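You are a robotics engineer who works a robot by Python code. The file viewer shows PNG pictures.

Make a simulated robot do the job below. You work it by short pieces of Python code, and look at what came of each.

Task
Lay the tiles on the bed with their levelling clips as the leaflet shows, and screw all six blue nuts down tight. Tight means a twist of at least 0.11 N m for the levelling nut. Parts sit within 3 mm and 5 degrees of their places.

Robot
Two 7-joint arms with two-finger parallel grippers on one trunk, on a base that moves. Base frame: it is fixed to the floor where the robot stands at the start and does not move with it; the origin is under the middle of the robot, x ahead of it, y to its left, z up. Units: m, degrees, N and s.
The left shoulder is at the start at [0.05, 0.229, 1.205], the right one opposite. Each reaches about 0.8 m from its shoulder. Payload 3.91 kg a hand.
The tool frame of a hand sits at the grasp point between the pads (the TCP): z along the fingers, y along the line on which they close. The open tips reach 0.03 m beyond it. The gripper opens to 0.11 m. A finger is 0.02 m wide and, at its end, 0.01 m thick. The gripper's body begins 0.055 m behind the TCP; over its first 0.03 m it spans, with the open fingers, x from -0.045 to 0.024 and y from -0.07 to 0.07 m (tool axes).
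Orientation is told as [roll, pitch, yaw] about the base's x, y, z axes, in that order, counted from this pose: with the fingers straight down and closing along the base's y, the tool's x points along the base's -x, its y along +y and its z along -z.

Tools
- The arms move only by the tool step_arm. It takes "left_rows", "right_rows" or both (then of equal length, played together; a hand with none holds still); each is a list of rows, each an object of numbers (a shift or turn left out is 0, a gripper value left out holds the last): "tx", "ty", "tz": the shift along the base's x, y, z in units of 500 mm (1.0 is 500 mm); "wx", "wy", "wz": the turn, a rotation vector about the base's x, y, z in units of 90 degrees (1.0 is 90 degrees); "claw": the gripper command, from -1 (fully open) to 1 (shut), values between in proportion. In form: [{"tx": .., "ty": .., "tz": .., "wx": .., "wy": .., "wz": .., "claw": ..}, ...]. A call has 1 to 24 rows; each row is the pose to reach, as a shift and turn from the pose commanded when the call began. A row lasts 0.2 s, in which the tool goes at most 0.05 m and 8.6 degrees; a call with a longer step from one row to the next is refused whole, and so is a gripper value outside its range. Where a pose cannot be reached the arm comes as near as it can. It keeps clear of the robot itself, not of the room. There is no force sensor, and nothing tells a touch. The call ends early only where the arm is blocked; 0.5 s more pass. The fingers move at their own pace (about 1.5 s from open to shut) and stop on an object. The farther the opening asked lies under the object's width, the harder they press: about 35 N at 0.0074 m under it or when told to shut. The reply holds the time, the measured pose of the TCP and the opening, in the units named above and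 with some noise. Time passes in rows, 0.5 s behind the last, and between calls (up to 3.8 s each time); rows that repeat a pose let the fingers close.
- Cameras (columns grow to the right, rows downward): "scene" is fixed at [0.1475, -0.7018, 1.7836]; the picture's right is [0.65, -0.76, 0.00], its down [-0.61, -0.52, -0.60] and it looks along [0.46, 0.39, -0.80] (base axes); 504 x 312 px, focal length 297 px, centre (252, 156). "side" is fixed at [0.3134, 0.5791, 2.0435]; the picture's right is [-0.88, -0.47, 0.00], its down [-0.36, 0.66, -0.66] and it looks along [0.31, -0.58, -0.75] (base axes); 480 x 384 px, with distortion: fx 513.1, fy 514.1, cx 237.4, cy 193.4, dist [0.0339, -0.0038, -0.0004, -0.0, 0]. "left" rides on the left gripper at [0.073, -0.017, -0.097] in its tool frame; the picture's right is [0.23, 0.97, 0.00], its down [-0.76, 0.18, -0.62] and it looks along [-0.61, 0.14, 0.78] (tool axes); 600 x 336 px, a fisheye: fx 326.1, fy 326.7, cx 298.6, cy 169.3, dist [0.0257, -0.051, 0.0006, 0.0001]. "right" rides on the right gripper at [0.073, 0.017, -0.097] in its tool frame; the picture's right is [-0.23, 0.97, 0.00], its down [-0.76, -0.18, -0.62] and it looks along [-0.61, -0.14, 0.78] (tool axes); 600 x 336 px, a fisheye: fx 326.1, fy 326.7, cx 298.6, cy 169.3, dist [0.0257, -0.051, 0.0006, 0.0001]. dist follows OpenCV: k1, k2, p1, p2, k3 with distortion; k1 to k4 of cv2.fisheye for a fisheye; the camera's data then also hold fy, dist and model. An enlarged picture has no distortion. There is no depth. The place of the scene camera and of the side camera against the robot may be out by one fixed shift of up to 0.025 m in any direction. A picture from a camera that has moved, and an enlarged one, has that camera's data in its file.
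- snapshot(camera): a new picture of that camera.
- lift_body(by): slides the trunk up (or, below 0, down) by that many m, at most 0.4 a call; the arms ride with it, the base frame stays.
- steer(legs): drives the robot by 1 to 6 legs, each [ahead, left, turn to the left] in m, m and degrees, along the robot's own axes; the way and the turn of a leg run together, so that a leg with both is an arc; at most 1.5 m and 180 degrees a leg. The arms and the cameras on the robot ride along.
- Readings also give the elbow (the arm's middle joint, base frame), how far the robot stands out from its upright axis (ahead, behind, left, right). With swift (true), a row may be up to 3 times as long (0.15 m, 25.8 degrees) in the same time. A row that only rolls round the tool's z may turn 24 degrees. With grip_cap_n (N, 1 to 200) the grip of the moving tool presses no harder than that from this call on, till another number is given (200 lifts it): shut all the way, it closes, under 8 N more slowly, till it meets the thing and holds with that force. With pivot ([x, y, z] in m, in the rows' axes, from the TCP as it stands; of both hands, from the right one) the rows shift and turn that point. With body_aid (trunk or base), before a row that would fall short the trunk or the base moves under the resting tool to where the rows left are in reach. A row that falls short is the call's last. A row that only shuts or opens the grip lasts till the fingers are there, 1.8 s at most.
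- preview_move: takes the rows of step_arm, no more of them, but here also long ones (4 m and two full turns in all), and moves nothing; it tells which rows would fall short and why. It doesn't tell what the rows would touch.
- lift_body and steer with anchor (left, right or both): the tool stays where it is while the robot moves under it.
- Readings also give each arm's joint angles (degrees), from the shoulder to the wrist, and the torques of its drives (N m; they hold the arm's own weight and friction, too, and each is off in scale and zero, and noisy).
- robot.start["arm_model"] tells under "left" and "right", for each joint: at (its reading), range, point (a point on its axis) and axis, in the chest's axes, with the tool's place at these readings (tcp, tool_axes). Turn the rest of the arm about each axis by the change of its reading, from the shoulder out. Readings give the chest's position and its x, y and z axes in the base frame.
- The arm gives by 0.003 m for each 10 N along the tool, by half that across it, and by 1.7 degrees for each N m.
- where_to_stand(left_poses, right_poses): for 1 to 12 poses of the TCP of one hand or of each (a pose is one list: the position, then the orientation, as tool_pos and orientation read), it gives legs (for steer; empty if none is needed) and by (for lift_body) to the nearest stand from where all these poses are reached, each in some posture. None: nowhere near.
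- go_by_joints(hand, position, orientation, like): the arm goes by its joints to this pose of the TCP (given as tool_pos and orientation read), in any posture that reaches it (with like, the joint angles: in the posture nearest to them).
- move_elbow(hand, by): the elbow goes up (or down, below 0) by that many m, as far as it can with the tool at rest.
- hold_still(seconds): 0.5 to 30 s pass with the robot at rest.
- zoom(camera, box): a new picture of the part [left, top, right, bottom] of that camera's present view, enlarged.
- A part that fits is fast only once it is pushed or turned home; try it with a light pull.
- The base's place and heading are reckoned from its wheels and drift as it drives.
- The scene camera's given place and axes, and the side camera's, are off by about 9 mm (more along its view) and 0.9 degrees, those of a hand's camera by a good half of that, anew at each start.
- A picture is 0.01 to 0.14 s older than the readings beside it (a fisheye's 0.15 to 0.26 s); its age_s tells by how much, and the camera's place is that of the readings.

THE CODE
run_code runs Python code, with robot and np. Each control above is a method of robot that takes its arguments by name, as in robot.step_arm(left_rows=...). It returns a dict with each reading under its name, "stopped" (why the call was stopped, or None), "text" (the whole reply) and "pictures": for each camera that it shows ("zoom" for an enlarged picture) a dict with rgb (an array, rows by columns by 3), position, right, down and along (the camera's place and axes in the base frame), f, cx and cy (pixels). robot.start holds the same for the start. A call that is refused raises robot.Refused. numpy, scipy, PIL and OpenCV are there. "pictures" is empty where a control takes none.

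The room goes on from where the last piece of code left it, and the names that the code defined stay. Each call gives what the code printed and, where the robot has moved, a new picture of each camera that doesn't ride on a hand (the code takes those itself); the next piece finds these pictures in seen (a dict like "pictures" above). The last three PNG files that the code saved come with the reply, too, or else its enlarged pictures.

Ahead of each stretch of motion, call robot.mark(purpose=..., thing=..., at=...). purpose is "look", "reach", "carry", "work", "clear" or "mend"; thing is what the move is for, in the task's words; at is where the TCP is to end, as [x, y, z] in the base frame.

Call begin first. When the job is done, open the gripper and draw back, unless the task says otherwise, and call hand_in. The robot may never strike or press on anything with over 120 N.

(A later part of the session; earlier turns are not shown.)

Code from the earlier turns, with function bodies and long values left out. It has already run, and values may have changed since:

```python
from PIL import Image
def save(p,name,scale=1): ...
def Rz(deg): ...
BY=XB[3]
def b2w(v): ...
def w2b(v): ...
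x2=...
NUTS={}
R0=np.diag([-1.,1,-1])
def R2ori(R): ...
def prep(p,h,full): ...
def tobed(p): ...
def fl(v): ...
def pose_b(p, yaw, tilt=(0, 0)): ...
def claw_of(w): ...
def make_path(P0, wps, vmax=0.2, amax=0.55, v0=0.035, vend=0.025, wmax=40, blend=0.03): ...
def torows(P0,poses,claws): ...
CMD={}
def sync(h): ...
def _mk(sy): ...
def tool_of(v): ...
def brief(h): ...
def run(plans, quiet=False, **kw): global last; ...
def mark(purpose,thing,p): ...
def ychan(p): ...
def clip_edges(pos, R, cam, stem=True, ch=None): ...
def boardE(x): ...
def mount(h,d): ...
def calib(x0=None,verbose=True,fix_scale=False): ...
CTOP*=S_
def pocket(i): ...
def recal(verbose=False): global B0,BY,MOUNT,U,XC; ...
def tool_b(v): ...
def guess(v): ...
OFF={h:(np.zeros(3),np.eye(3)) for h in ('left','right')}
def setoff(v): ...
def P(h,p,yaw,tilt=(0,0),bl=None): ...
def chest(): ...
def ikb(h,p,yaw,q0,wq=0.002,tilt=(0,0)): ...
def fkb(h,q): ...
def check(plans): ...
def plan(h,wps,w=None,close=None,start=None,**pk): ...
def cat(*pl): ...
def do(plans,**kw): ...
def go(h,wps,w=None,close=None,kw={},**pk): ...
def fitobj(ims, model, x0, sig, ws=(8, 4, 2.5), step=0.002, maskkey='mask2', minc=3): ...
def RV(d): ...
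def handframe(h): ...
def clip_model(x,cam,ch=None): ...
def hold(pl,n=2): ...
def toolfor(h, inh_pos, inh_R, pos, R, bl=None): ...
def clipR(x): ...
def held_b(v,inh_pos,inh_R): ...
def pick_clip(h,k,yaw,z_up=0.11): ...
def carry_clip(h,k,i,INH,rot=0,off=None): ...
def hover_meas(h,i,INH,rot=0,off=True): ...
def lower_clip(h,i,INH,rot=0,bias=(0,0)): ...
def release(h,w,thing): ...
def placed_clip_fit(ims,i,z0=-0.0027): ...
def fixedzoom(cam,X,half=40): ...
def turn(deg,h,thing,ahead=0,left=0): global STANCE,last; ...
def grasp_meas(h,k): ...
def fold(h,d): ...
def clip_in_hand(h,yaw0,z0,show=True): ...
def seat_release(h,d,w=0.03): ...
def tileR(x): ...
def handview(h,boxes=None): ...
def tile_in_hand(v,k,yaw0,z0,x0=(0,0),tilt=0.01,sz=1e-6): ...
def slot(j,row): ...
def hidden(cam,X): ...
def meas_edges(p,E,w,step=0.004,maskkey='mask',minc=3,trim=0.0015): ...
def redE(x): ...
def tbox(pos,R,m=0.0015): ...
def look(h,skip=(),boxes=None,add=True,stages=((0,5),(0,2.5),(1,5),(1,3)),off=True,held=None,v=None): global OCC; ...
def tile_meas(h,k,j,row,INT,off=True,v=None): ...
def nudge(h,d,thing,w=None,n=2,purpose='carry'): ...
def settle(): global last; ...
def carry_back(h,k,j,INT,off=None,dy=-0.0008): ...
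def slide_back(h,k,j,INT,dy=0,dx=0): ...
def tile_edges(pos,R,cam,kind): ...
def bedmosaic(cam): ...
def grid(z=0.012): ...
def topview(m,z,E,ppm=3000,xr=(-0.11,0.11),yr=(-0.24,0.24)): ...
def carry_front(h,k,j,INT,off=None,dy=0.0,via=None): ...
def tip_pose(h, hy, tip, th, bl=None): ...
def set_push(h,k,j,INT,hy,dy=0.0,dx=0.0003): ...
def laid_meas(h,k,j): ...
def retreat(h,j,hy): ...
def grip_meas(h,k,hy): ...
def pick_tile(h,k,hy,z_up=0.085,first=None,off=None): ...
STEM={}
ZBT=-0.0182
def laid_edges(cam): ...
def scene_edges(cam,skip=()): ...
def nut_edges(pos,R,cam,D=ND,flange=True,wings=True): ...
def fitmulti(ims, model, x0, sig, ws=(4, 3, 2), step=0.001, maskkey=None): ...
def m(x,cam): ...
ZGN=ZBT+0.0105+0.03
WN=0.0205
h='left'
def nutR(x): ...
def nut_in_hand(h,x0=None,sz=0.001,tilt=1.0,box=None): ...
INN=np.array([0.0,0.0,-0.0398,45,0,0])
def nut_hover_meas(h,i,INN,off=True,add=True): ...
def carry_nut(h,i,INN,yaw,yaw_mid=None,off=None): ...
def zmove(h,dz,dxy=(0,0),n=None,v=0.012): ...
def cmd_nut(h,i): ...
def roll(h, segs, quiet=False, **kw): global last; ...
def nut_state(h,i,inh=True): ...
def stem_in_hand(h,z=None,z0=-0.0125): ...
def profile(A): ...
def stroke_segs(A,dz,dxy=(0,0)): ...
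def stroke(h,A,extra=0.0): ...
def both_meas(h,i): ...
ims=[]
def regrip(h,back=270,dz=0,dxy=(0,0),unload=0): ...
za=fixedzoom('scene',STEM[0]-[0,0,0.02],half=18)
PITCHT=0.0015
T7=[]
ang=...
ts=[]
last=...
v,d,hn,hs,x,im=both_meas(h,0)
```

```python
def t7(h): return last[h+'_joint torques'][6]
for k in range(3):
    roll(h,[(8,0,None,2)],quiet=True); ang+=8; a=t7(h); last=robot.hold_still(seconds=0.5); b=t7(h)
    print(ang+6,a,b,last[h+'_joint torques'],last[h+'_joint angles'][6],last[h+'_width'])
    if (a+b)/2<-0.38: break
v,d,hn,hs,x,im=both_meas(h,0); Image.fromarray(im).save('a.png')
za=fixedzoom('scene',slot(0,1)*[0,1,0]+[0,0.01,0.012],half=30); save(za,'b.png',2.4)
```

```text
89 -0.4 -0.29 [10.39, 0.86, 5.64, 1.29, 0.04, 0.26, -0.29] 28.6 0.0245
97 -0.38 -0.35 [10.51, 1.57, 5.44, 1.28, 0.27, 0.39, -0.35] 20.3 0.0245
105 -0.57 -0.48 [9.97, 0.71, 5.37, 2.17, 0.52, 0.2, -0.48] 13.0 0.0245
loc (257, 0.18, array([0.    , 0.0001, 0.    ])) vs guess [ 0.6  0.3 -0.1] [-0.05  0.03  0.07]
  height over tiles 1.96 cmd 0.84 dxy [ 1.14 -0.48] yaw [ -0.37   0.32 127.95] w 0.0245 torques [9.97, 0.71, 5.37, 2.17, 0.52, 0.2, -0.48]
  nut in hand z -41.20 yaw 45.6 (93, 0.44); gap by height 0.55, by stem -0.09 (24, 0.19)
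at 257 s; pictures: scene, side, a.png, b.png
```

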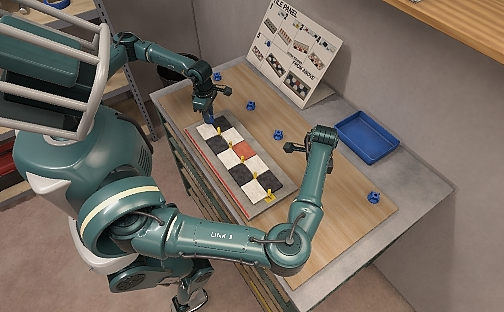

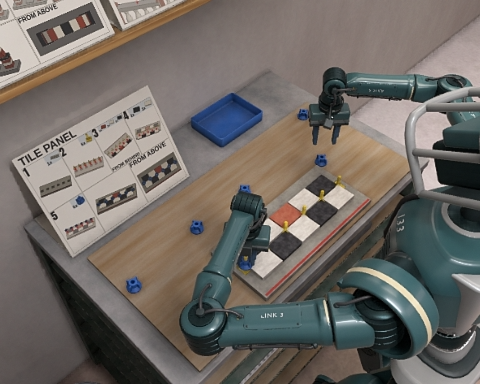

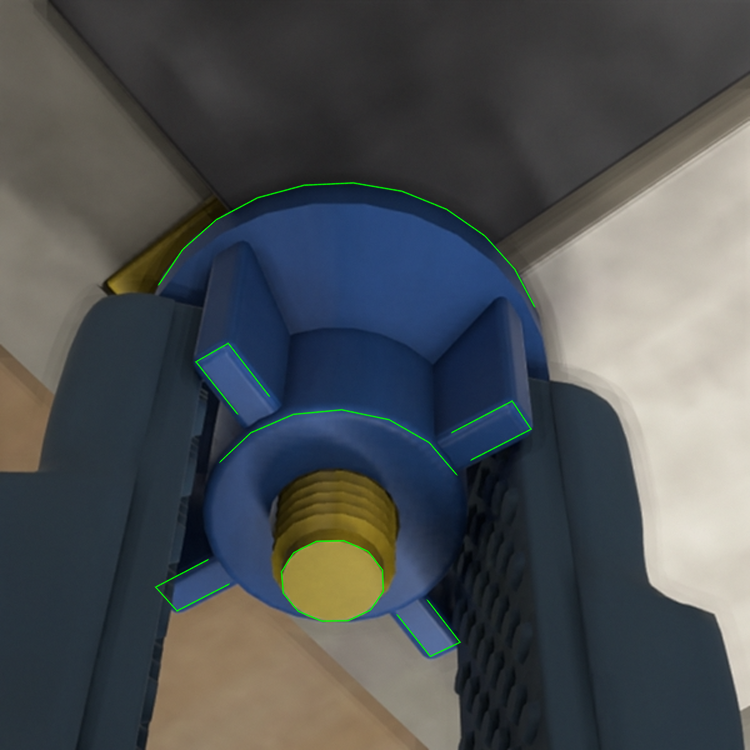

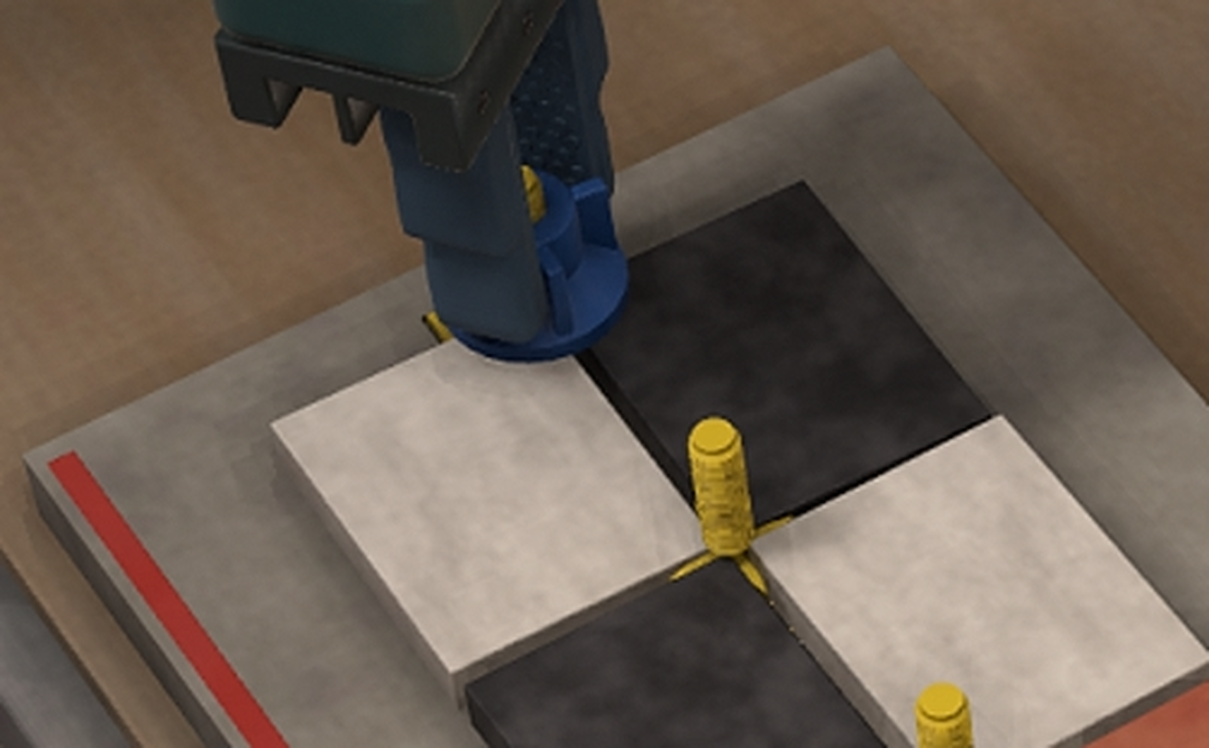

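```python
def yaw_b(h): return R2ori(Rz(BY).T@CMD[h][1])[2]
def let_go_nut(h):
    mark('clear','blue nut',CMD[h][0]); roll(h,[(-0.5,0.0006,None,1),(0,0,0.042,1)],quiet=True)
def to_nut(h,k,yaw,lift=True,off=None):
    n=NUTS[k]; y0=yaw_b(h); dy=(yaw-y0+180)%360-180; p0=w2b(CMD[h][0]); wps=[]
    if lift: wps=[(CMD[h][0]+[0,0,0.105-p0[2]],CMD[h][1],0.02)]
    OFF[h]=off or (np.zeros(3),np.eye(3))
    wps+=[P(h,[n[0],n[1],0.085],y0+dy*0.95,bl=0.03),P(h,[n[0],n[1],ZGN+0.01],yaw)]
    mark('reach','blue nut',b2w([n[0],n[1],ZGN])); go(h,wps,w=0.044,vend=0.012); settle()
    return nut_in_hand(h,np.array([0,0,ZBT-ZGN-0.01,45,0,0]),sz=0.001,tilt=0.05)
def grip_nut(h,x):
    # x: the nut's pose in the hand frame
    RH=CMD[h][1]@R0.T; d=RH@(x[:3]-[0.0001,0.0001,-0.0402]); R=Rz(x[3]-45)@CMD[h][1]
    tg=(CMD[h][0]+d,R); mid=(CMD[h][0]+d*[1,1,0.4],R,0.001)
    mark('reach','blue nut',tg[0]); a=plan(h,[mid,tg],vmax=0.025,v0=0.02,vend=0.01); a=cat(a,([tg,tg],[None,WN])); do({h:a})
    return nut_in_hand(h,np.array([0,0,-0.0402,45,0,0]))
let_go_nut(h)
x,im,z=to_nut(h,'N0',NUTS['N0'][2]+135); Image.fromarray(im).save('a.png')
ms=bedmosaic('side'); mc=bedmosaic('scene')
Image.fromarray(np.vstack([topview(ms,0.012,grid()),topview(mc,0.012,grid())])).save('b.png')
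```

```text
t=260.3 left err=[ 0.2  1.4 -1.4] w=0.0441 q=[78.3, 42.6, -80.7, 48.9, -97.3, 85.6, -13.9] t7=-0.03 chest=1.2047
nut in hand [-0.002   0.0027 -0.0493 44.9535 -0.0044  0.0201] (103, 0.47)
at 261 s; pictures: scene, side, a.png, b.png
```

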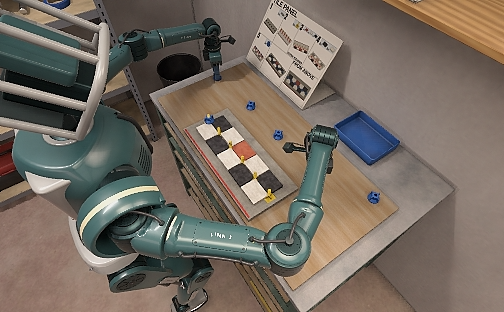

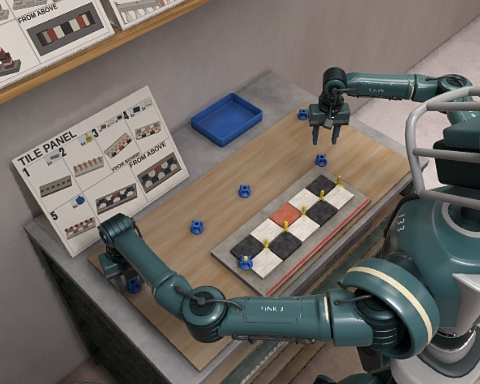

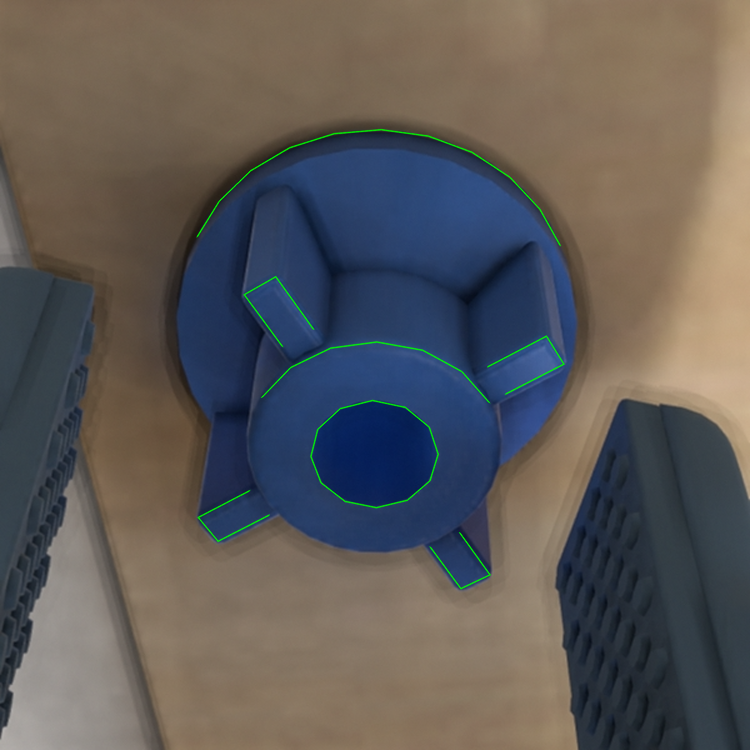

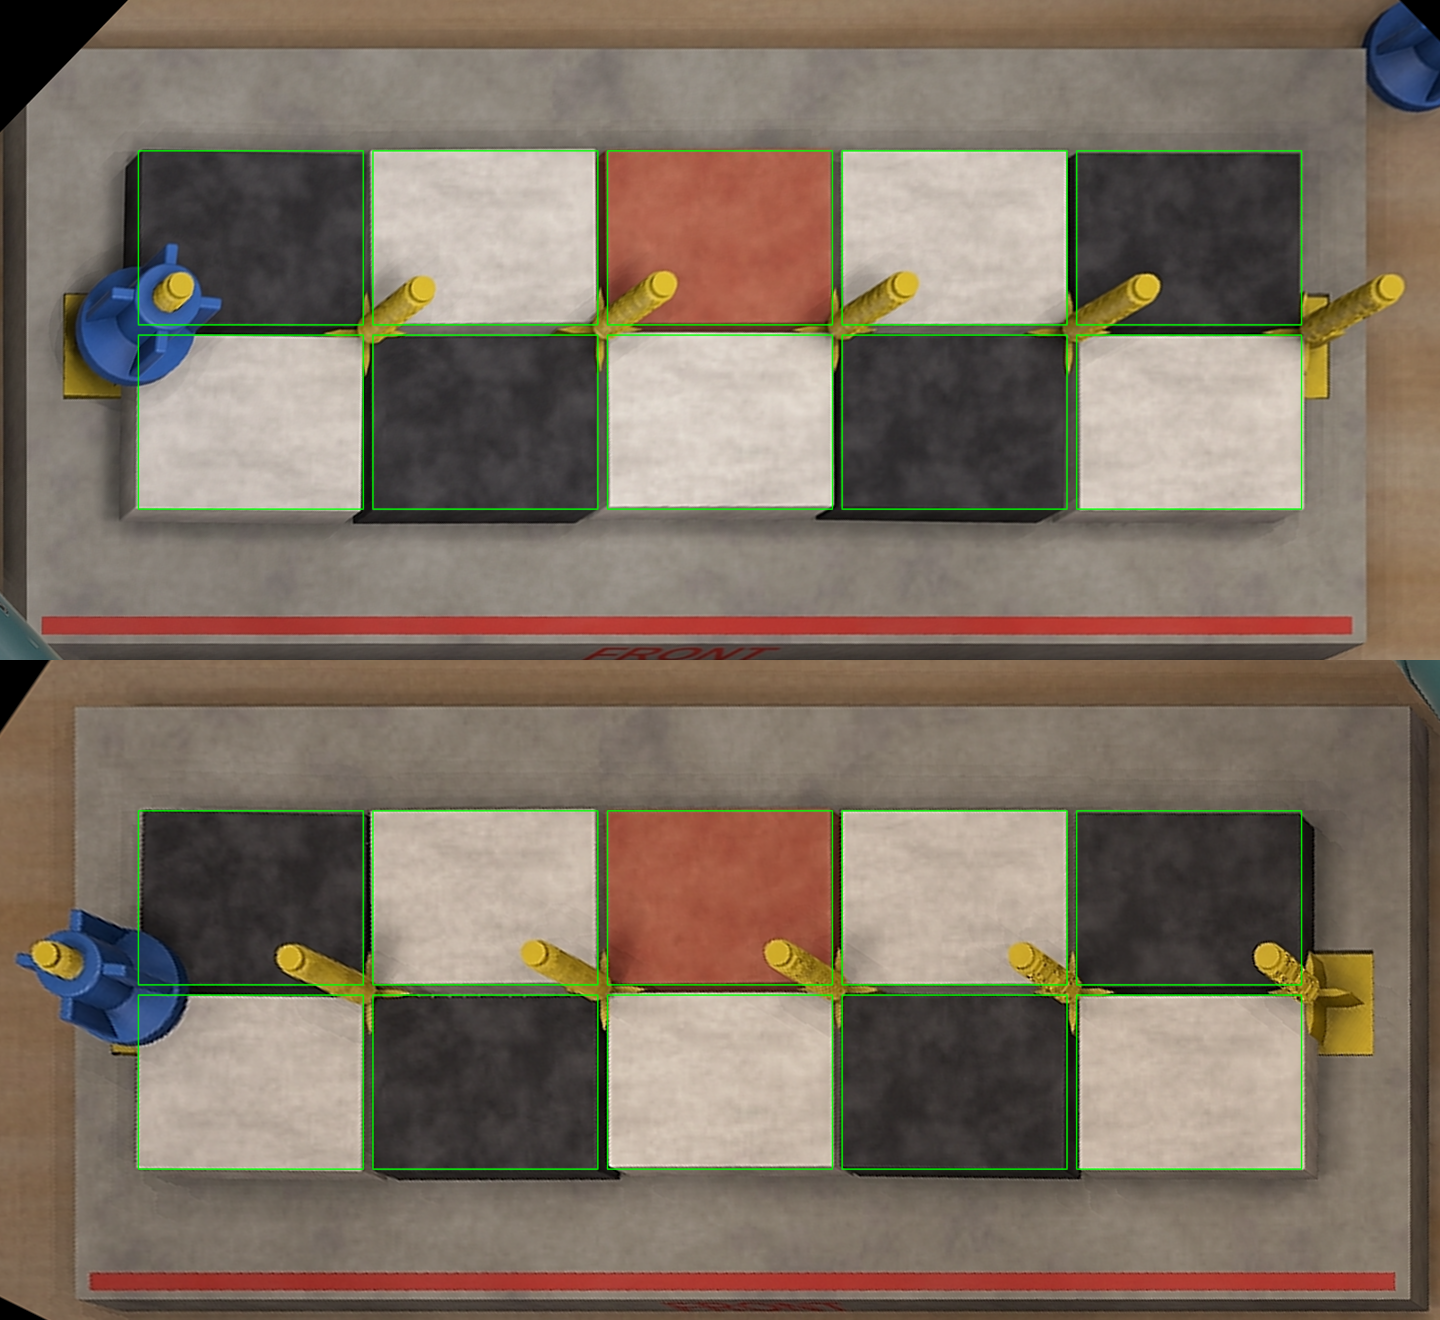

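```python
import inspect,dis
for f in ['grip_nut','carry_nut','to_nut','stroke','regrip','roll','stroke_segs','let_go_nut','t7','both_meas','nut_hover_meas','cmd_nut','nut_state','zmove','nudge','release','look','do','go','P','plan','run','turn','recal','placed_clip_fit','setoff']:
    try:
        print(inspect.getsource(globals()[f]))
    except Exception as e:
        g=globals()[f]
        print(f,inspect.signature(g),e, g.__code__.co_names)
print(x,h,INN)
print(last['text'])
```

```text
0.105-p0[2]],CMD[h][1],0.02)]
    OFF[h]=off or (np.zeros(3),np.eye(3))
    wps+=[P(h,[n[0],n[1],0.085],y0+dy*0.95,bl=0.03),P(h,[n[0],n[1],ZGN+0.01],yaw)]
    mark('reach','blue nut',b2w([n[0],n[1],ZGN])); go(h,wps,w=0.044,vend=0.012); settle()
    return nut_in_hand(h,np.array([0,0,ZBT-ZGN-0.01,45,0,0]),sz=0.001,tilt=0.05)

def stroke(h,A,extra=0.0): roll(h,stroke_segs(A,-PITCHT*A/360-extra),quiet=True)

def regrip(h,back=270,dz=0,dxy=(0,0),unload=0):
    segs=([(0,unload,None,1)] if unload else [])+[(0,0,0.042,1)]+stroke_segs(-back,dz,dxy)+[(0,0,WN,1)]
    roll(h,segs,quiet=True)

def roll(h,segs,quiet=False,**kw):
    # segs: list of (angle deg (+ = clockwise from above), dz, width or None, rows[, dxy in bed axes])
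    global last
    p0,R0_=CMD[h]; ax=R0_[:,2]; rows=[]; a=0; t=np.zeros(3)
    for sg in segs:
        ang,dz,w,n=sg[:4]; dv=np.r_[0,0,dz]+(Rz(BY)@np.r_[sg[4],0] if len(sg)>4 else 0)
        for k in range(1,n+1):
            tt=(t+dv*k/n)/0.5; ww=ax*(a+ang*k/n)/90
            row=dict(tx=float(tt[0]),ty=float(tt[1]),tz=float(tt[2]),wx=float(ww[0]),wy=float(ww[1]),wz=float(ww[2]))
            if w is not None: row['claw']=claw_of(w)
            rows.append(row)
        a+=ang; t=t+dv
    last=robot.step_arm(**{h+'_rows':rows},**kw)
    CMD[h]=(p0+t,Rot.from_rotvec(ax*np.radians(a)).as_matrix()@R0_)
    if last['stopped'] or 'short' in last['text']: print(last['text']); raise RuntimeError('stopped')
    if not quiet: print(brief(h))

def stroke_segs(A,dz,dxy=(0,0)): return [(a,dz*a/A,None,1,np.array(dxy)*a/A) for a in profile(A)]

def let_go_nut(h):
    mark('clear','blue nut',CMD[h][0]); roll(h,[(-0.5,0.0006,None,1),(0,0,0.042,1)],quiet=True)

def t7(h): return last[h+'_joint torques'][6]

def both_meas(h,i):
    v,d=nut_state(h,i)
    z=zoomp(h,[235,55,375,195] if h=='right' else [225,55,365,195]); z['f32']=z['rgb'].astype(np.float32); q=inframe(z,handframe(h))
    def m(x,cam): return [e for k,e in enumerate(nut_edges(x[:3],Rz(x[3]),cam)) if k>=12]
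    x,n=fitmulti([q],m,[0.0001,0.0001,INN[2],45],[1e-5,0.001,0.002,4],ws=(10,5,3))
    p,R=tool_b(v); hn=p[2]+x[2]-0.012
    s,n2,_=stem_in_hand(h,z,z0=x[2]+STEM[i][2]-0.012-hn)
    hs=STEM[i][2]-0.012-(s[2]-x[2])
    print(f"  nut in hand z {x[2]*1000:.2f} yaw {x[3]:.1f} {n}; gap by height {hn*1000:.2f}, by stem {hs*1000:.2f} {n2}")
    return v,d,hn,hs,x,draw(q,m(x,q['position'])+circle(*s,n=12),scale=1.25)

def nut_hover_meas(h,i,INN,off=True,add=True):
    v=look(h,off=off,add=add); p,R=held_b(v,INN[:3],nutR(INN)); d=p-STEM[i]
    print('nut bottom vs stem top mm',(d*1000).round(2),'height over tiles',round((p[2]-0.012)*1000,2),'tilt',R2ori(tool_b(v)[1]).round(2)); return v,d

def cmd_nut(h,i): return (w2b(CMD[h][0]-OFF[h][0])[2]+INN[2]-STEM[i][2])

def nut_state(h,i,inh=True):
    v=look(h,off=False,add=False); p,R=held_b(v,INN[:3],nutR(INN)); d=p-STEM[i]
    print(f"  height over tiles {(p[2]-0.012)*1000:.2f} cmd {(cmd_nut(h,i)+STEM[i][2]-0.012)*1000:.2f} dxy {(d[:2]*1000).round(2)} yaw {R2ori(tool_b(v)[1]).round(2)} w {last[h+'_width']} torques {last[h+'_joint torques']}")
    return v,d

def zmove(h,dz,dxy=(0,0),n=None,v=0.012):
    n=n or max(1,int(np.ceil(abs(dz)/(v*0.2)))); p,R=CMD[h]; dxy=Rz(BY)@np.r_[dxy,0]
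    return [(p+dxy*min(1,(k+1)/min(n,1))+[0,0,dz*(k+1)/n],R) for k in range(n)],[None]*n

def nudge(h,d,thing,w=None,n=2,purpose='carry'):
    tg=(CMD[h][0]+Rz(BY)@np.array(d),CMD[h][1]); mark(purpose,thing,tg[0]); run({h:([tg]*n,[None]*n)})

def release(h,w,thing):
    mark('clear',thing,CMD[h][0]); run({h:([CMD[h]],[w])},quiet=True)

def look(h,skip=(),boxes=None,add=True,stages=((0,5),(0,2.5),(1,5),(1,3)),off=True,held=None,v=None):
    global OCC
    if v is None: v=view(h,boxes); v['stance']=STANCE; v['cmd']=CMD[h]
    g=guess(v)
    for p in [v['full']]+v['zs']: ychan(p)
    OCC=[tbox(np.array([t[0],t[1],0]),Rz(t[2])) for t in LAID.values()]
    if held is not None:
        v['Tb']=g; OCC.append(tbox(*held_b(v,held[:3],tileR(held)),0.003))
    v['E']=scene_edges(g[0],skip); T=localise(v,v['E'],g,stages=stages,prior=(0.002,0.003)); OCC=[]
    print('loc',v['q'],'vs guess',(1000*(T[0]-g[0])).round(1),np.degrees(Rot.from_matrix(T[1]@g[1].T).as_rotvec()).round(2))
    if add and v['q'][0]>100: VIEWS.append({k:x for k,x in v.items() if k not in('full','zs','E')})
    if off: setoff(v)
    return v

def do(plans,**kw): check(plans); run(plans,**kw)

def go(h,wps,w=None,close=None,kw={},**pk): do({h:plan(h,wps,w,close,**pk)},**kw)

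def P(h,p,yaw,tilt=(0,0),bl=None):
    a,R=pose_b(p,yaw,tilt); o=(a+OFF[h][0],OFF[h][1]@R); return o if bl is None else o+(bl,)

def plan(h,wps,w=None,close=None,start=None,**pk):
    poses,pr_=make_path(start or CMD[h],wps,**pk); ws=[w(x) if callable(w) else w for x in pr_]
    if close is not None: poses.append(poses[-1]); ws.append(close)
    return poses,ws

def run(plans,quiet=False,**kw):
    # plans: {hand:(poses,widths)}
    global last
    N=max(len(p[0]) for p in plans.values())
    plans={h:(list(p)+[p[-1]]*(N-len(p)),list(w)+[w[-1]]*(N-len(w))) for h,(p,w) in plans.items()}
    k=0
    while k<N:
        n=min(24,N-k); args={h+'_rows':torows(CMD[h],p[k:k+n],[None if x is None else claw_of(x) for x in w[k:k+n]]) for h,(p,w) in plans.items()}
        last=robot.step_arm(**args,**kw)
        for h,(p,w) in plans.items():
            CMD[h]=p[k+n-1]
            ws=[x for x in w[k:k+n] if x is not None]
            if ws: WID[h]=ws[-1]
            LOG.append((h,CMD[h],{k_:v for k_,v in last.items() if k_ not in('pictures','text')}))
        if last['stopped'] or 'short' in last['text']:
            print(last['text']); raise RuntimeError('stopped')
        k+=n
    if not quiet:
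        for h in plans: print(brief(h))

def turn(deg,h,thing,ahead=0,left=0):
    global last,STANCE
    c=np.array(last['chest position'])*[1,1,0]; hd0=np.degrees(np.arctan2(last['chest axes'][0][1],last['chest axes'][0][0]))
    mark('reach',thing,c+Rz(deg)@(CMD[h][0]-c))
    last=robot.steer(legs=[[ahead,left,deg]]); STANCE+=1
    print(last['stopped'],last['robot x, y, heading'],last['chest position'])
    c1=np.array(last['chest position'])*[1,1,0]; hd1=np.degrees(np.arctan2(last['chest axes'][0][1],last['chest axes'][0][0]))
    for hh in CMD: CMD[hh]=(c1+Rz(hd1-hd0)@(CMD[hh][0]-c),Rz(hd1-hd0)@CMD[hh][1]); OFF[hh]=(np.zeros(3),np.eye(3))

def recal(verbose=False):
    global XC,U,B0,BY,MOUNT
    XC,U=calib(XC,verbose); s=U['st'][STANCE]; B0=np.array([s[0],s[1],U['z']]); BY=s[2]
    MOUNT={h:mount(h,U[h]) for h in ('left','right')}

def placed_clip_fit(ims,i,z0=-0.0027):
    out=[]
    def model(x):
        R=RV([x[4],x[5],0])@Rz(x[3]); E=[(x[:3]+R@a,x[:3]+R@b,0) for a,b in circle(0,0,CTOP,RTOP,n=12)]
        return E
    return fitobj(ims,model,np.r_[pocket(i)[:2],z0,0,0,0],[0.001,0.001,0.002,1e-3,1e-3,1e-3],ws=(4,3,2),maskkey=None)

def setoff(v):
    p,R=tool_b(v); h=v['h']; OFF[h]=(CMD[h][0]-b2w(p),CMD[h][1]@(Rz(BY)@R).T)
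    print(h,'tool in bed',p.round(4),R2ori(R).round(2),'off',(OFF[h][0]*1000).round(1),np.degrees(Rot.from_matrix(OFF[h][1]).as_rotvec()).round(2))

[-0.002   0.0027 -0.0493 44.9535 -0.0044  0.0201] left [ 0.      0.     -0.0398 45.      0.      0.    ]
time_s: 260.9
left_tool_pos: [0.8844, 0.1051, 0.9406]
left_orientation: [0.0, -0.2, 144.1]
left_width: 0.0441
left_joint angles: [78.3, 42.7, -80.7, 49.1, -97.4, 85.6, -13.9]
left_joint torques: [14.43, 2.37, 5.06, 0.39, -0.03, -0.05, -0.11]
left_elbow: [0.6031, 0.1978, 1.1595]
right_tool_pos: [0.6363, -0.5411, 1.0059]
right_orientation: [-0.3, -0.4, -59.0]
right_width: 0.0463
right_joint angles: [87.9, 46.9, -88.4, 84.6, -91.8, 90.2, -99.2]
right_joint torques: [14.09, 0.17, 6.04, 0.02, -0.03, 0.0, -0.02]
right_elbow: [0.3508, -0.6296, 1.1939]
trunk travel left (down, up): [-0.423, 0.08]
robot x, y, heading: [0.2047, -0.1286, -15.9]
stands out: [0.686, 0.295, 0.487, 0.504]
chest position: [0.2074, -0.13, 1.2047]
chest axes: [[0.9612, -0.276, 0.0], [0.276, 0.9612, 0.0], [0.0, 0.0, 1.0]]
at 261 s; pictures: none, as the robot has not moved
```

```python
x2,im,z=grip_nut('left',x); save(im,'a.png') if isinstance(im,dict) else im.save('a.png')
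print(last['left_width'])
```

```text
t=262.9 left err=[-0.5 -0.  -1.2] w=0.0245 q=[77.5, 41.9, -80.8, 48.6, -97.5, 84.6, -13.6] t7=-0.1 chest=1.2047
nut in hand [ 0.0001  0.     -0.0407 45.0509  0.1602  0.2834] (83, 0.38)
Traceback (most recent call last):
  File "code99", line 1, in <module>
    x2,im,z=grip_nut('left',x); save(im,'a.png') if isinstance(im,dict) else im.save('a.png')
                                                                             ^^^^^^^
AttributeError: 'numpy.ndarray' object has no attribute 'save'. Did you mean: 'ravel'?
at 263 s; pictures: scene, side, 1266_zoom.png
```

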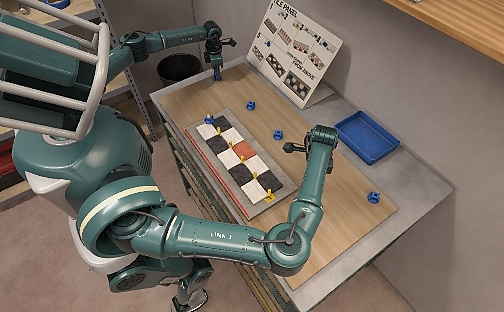

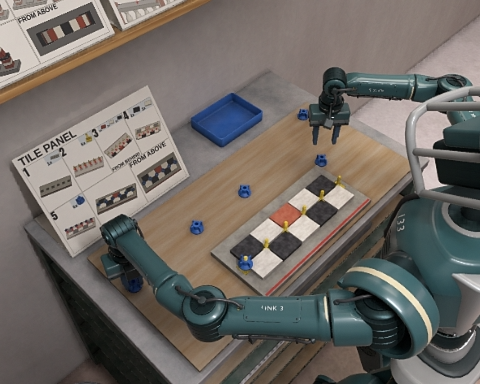

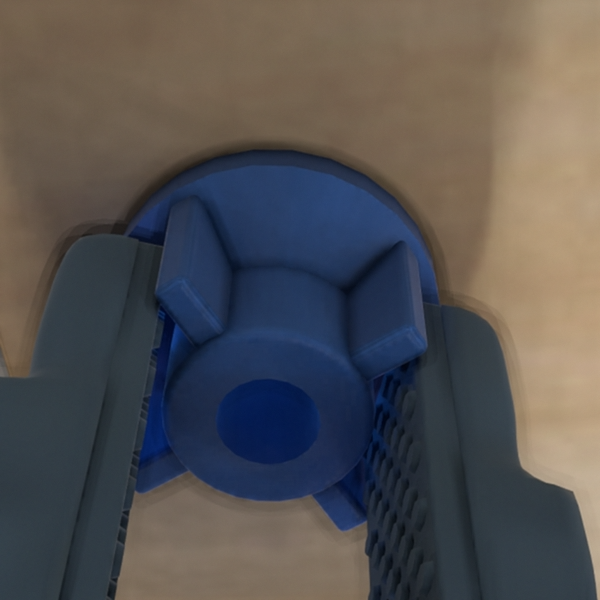

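```python
ms=bedmosaic('side'); mc=bedmosaic('scene')
for i in range(1,6):
    r=placed_clip_fit([ms,mc],i); print(i,(r[0][:3]+[0,0,CTOP]).round(4),STEM[i].round(4),r[1:])
x2,im,z=nut_in_hand('left',x2); print(x2)
```

```text
1 [-0.001   0.1175  0.0443] [-0.0004  0.1177  0.0442] ((42, 0.1),)
2 [0.0006 0.0392 0.0442] [0.0007 0.0392 0.0442] ((47, 0.14),)
3 [ 0.0005 -0.039   0.0442] [ 0.0006 -0.039   0.0442] ((42, 0.07),)
4 [-0.0003 -0.1171  0.0442] [-0.0002 -0.1171  0.0442] ((44, 0.16),)
5 [-0.0004 -0.196   0.0442] [-0.0004 -0.1961  0.0442] ((46, 0.09),)
nut in hand [ 0.0001  0.     -0.0407 45.0362  0.2193  0.2663] (87, 0.34)
[ 0.0001  0.     -0.0407 45.0362  0.2193  0.2664]
at 263 s; pictures: 1281_zoom.png, 1282_zoom.png, 1283_zoom.png
```

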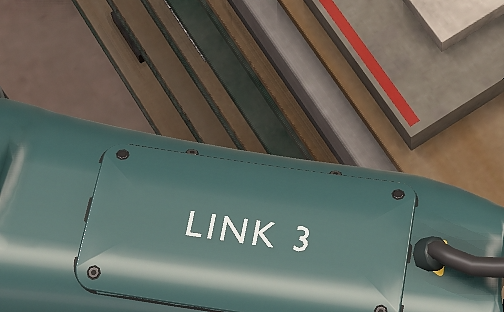

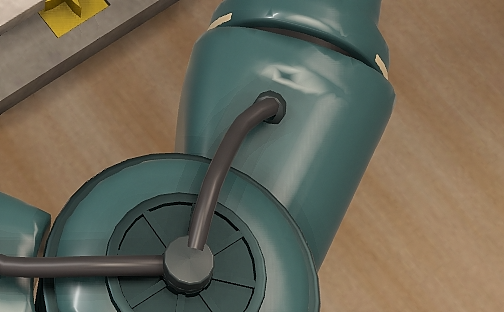

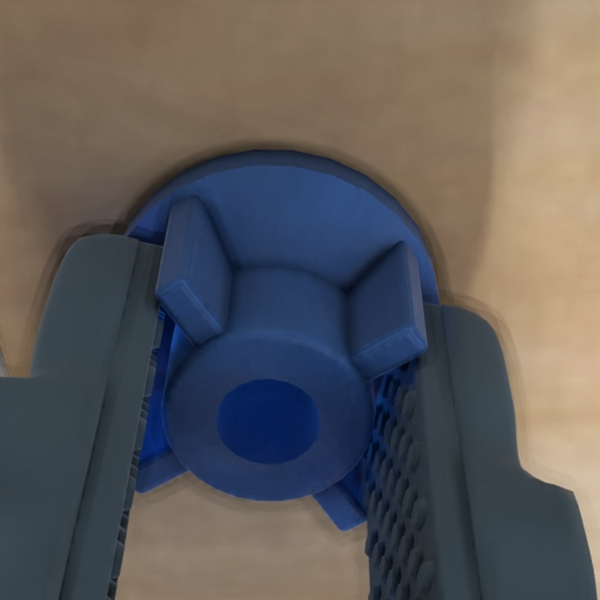

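```python
for i in range(1,6): STEM[i]=placed_clip_fit([ms,mc],i)[0][:3]+[0,0,CTOP]
INN=np.array([0.0,0.0,-0.0405,45,0,0]); h='left'
v,d=carry_nut('left',1,INN,263)
print(brief(h)); save(v['full'],'a.png',1.5)
```

```text
t=266.5 left err=[-0.6  0.5  0.7] w=0.0246 q=[79.2, 33.0, -80.6, 108.5, -97.5, 96.5, 157.5] t7=-0.09 chest=1.2057
loc (306, 0.18, array([0., 0., 0.])) vs guess [-1.2  0.7  0.3] [-0.03  0.1   0.07]
left tool in bed [-0.0022  0.1187  0.0894] [ -0.18   0.3  -97.04] off [ 0.8 -1.5 -1.7] [-0.35 -0.04  0.04]
nut bottom vs stem top mm [-1.3   1.41  4.65] height over tiles 36.94 tilt [ -0.18   0.3  -97.04]
t=267.1 left err=[-0.4  0.7  0.9] w=0.0246 q=[79.2, 33.0, -80.6, 108.5, -97.5, 96.5, 157.4] t7=-0.04 chest=1.2057
at 267 s; pictures: scene, side, a.png
```

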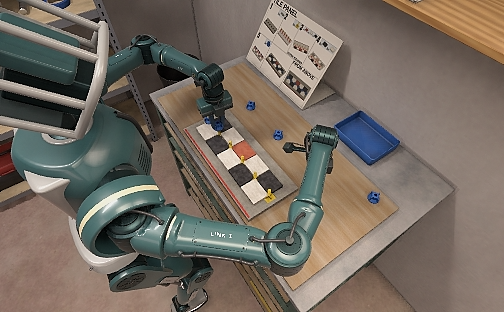

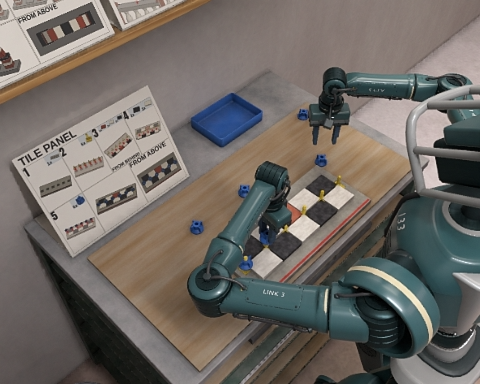

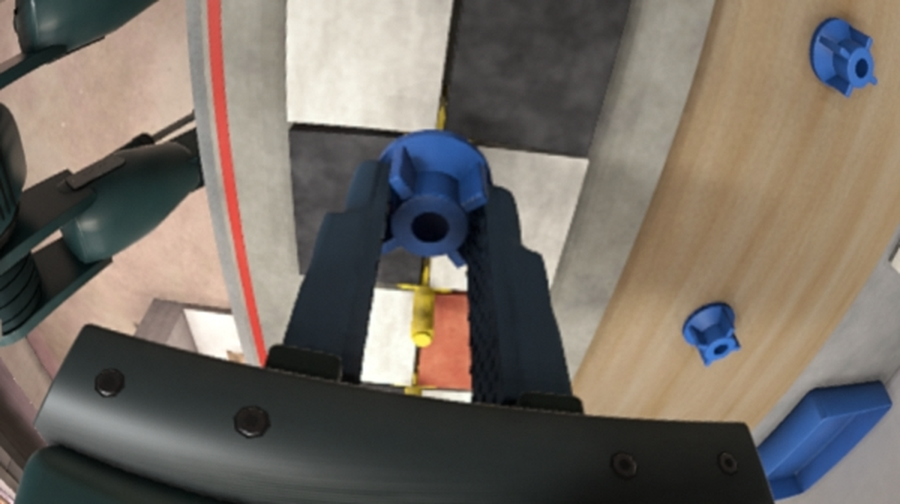

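```python
mark('carry','blue nut',b2w(STEM[1]+[0,0,-0.026-INN[2]]))
run({h:zmove(h,-d[2]-0.004,-d[:2],n=4)})
v,d=nut_state(h,1); print(d*1000, cmd_nut(h,1)*1000)
x2,im,z=nut_in_hand('left',x2)
Image.fromarray(im).save('a.png')
```

```text
t=268.2 left err=[-0.3  0.  -0.8] w=0.0246 q=[78.3, 32.7, -81.3, 108.0, -98.7, 95.5, 157.1] t7=-0.04 chest=1.2057
loc (294, 0.11, array([0., 0., 0.])) vs guess [-0.6  0.8  1.9] [-0.09 -0.07 -0.04]
  height over tiles 28.57 cmd 28.29 dxy [-0.21 -0.11] yaw [ -0.12   0.3  -97.06] w 0.0246 torques [11.24, -0.36, 6.07, 0.73, -0.1, -0.06, -0.04]
[-0.2057 -0.1118 -3.7171] -4.000753662695498
nut in hand [ 0.0001  0.     -0.0408 45.05   -0.0985  0.4456] (102, 0.42)
at 268 s; pictures: scene, side, a.png
```

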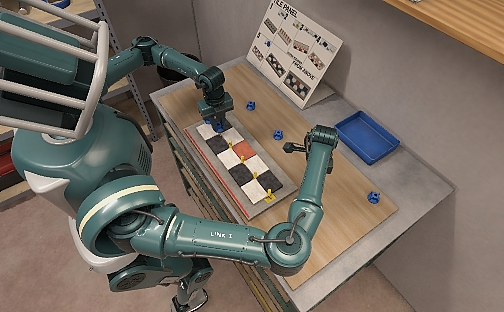

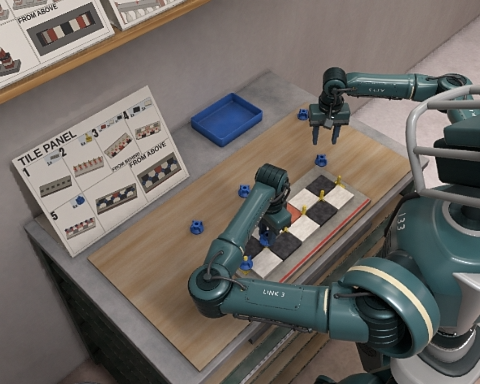

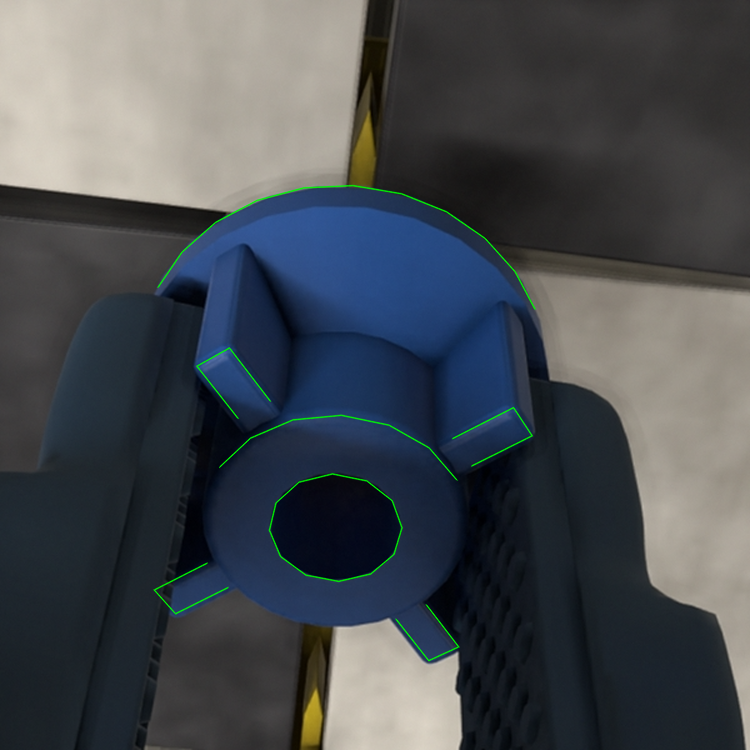

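```python
run({h:zmove(h,-0.0282-cmd_nut(h,1),-d[:2],v=0.02)})
v,d,hn,hs,xx,im=both_meas(h,1); Image.fromarray(im).save('a.png')
```

```text
t=269.9 left err=[-1.3 -0.9  1.8] w=0.0246 q=[76.2, 32.6, -82.7, 107.2, -101.1, 93.6, 156.6] t7=-0.11 chest=1.2062
loc (254, 0.11, array([0., 0., 0.])) vs guess [ 0.1  1.8 -0.1] [ 0.   -0.13 -0.03]
  height over tiles 6.13 cmd 4.09 dxy [ 0.35 -0.1 ] yaw [ -0.09   0.35 -97.05] w 0.0246 torques [9.87, 0.23, 4.76, 0.39, -0.24, -0.6, -0.11]
  nut in hand z -39.95 yaw 45.2 (74, 0.32); gap by height 6.68, by stem 6.52 (24, 0.17)
at 270 s; pictures: scene, side, a.png
```

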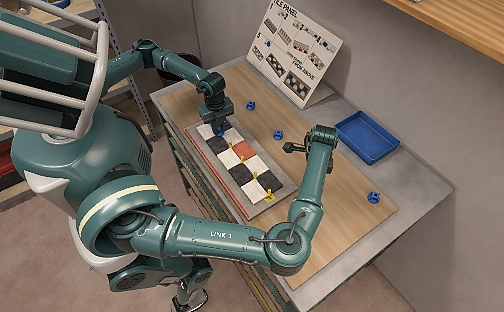

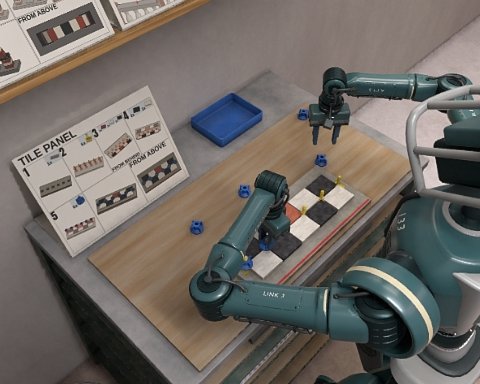

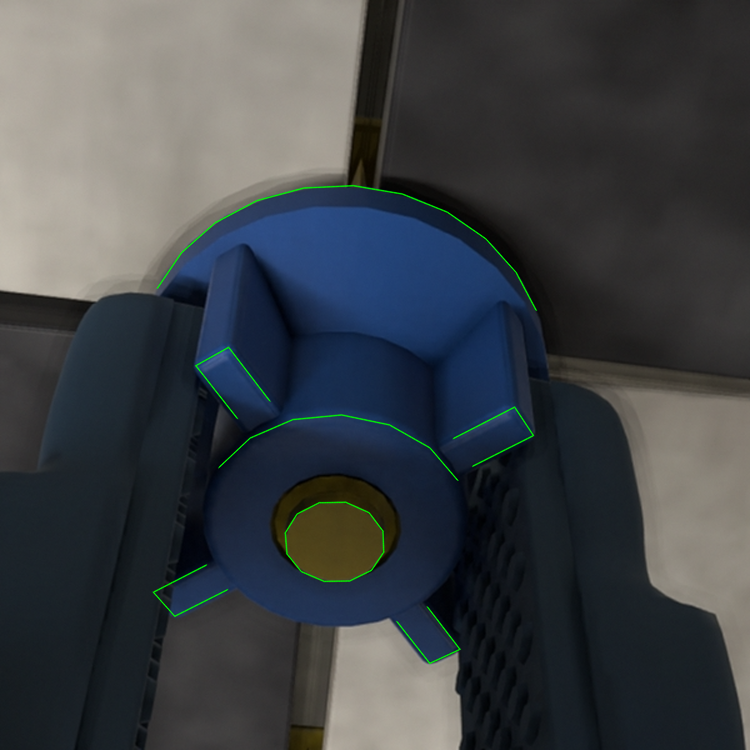

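```python
mark('work','blue nut',CMD[h][0]+[0,0,-0.0045])
stroke(h,315,extra=-0.0007); TOT=315
v,d,hn,hs,xx,im=both_meas(h,1); print(brief(h)); Image.fromarray(im).save('a.png')
```

```text
loc (126, 0.77, array([0.0001, 0.0001, 0.0001])) vs guess [ 0.3 -0.9  0.6] [0.12 0.66 1.45]
  height over tiles 4.31 cmd 3.48 dxy [ 0.11 -1.5 ] yaw [ -0.5    0.31 -50.68] w 0.0246 torques [10.5, -0.21, 4.9, 0.7, -0.06, -0.25, -0.12]
  nut in hand z -40.12 yaw 45.2 (80, 0.42); gap by height 4.70, by stem 4.95 (24, 0.16)
t=273.2 left err=[-0.4 -0.6  1.9] w=0.0246 q=[85.8, 33.2, -94.4, 107.6, -95.4, 84.5, -157.3] t7=-0.12 chest=1.2066
at 273 s; pictures: scene, side, a.png
```

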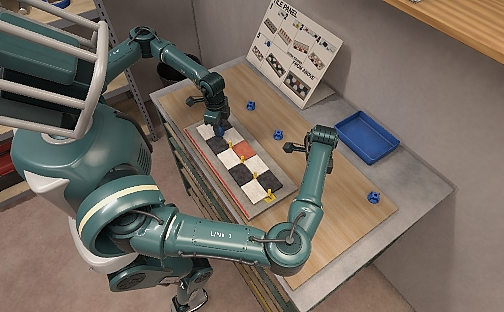

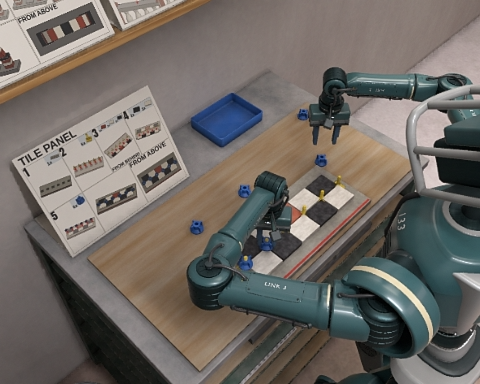

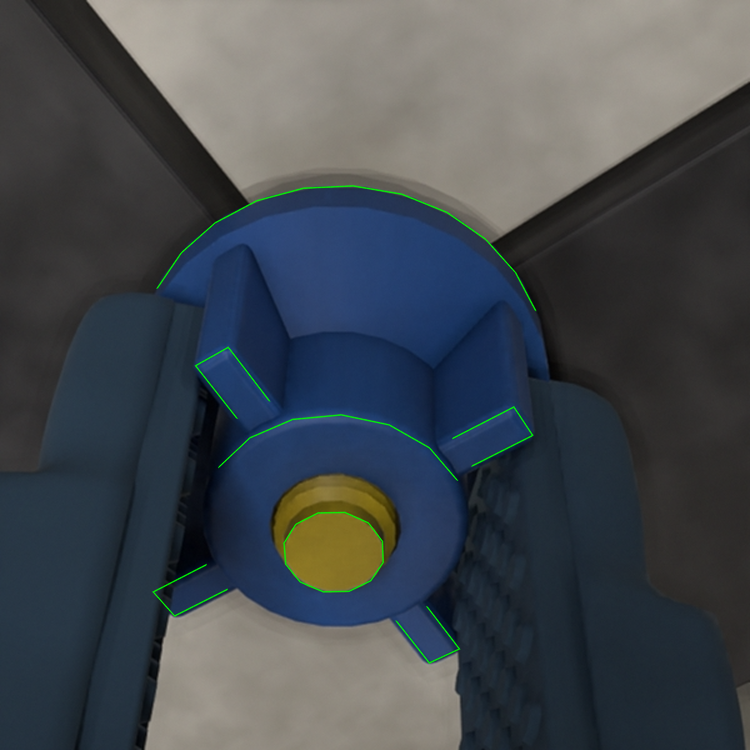

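```python
v,d,hn,hs,xx,im=both_meas(h,1); save(v['full'],'a.png',1.5)
```

```text
loc (142, 0.73, array([0.0001, 0.    , 0.0001])) vs guess [-0.  -1.3  0.4] [0.1  0.55 1.97]
  height over tiles 4.17 cmd 3.48 dxy [ 0.53 -1.38] yaw [ -0.42   0.23 -50.16] w 0.0246 torques [10.5, -0.21, 4.9, 0.7, -0.06, -0.25, -0.12]
  nut in hand z -40.48 yaw 45.1 (85, 0.53); gap by height 4.19, by stem 4.58 (24, 0.18)
at 273 s; pictures: a.png
```

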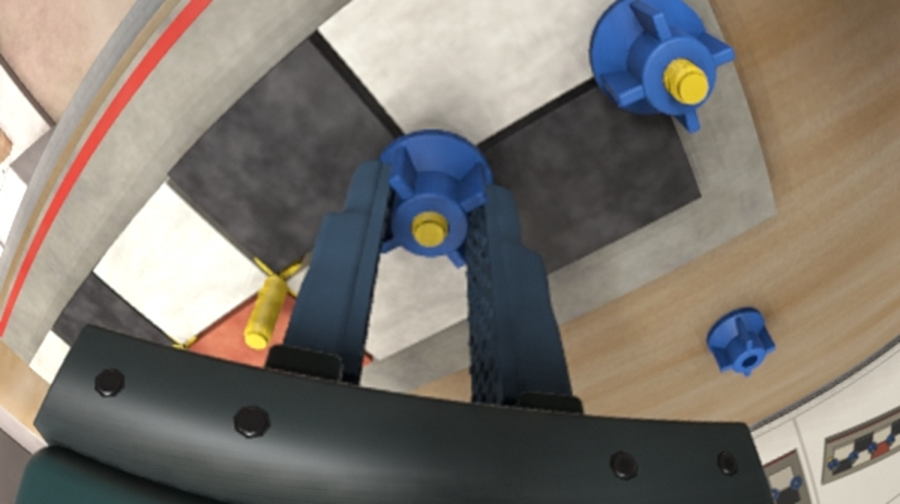

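```python
WIDE=((0,14),(0,8),(0,4),(1,5),(1,3))
def nut_state(h,i,inh=True):
    v=look(h,off=False,add=False,stages=WIDE); p,R=held_b(v,INN[:3],nutR(INN)); d=p-STEM[i]
    print(f"  height over tiles {(p[2]-0.012)*1000:.2f} cmd {(cmd_nut(h,i)+STEM[i][2]-0.012)*1000:.2f} dxy {(d[:2]*1000).round(2)} yaw {R2ori(tool_b(v)[1]).round(2)} w {last[h+'_width']} torques {last[h+'_joint torques']}")
    return v,d
v,d,hn,hs,xx,im=both_meas(h,1)
```

```text
loc (419, 0.13, array([0., 0., 0.])) vs guess [-2.4 -1.6  0.3] [0.07 0.06 2.94]
  height over tiles 4.61 cmd 3.48 dxy [ 0.15 -0.62] yaw [ -0.05  -0.1  -49.19] w 0.0246 torques [10.5, -0.21, 4.9, 0.7, -0.06, -0.25, -0.12]
  nut in hand z -40.46 yaw 45.1 (79, 0.55); gap by height 4.64, by stem 4.60 (24, 0.17)
at 273 s; pictures: 1350_zoom.png, 1351_zoom.png, 1352_zoom.png
```

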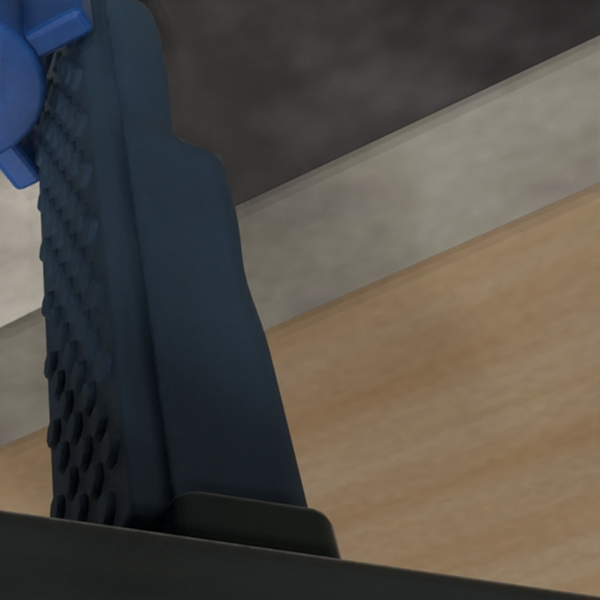

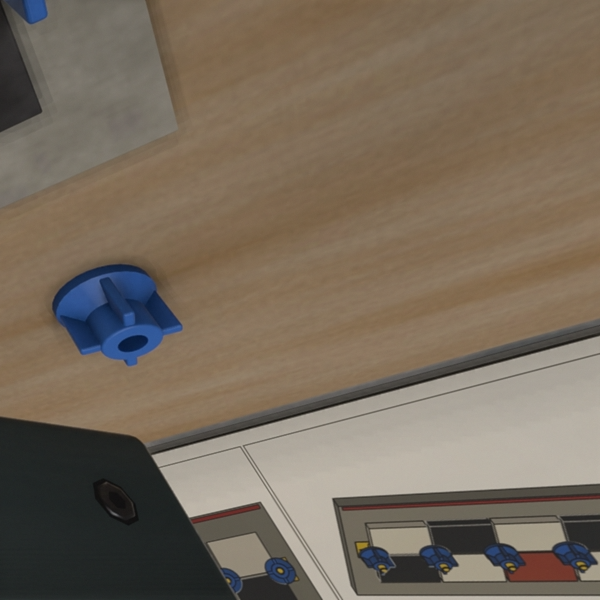

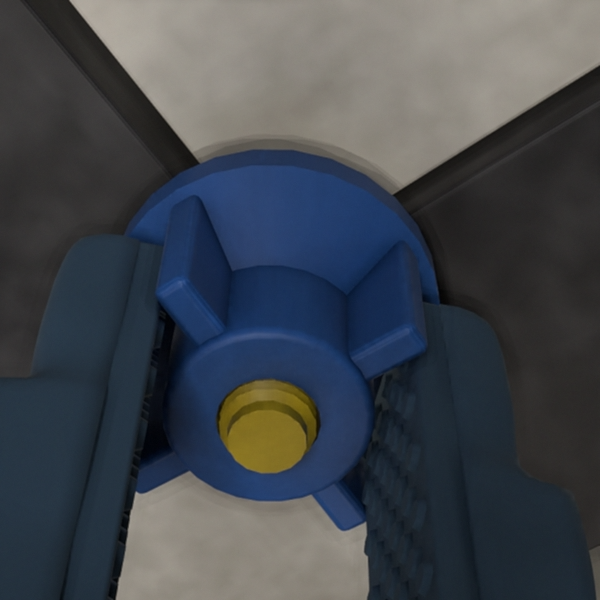

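```python
INN[2]=-0.0406
mark('work','blue nut',CMD[h][0]+[0,0,-0.0022])
regrip(h,270,dxy=(-0.0002,0.0003),unload=0.0007); print(last['left_width'],t7(h))
stroke(h,270); TOT+=270; print(TOT,brief(h))
regrip(h,270); print(last['left_width'],t7(h))
stroke(h,270); TOT+=270; print(TOT,brief(h))
v,d,hn,hs,xx,im=both_meas(h,1); Image.fromarray(im).save('a.png')
```

```text
0.0245 -0.09
585 t=280.7 left err=[-0.5 -0.9  0.7] w=0.0244 q=[86.0, 33.2, -94.7, 107.5, -95.2, 84.2, -157.3] t7=-0.07 chest=1.2048
0.0247 -0.07
855 t=288.1 left err=[0.1 0.5 1.2] w=0.0245 q=[86.3, 33.2, -95.2, 107.7, -95.1, 84.0, -157.4] t7=-0.13 chest=1.2034
loc (410, 0.13, array([0., 0., 0.])) vs guess [-2.1 -2.3  2. ] [0.16 0.2  2.57]
  height over tiles 1.39 cmd 1.83 dxy [ 0.18 -0.49] yaw [ -0.1    0.2  -49.77] w 0.0245 torques [11.62, 0.34, 5.98, 0.93, 0.37, 0.36, -0.13]
  nut in hand z -39.39 yaw 45.1 (89, 0.51); gap by height 2.60, by stem 2.39 (24, 0.15)
at 288 s; pictures: scene, side, a.png
```

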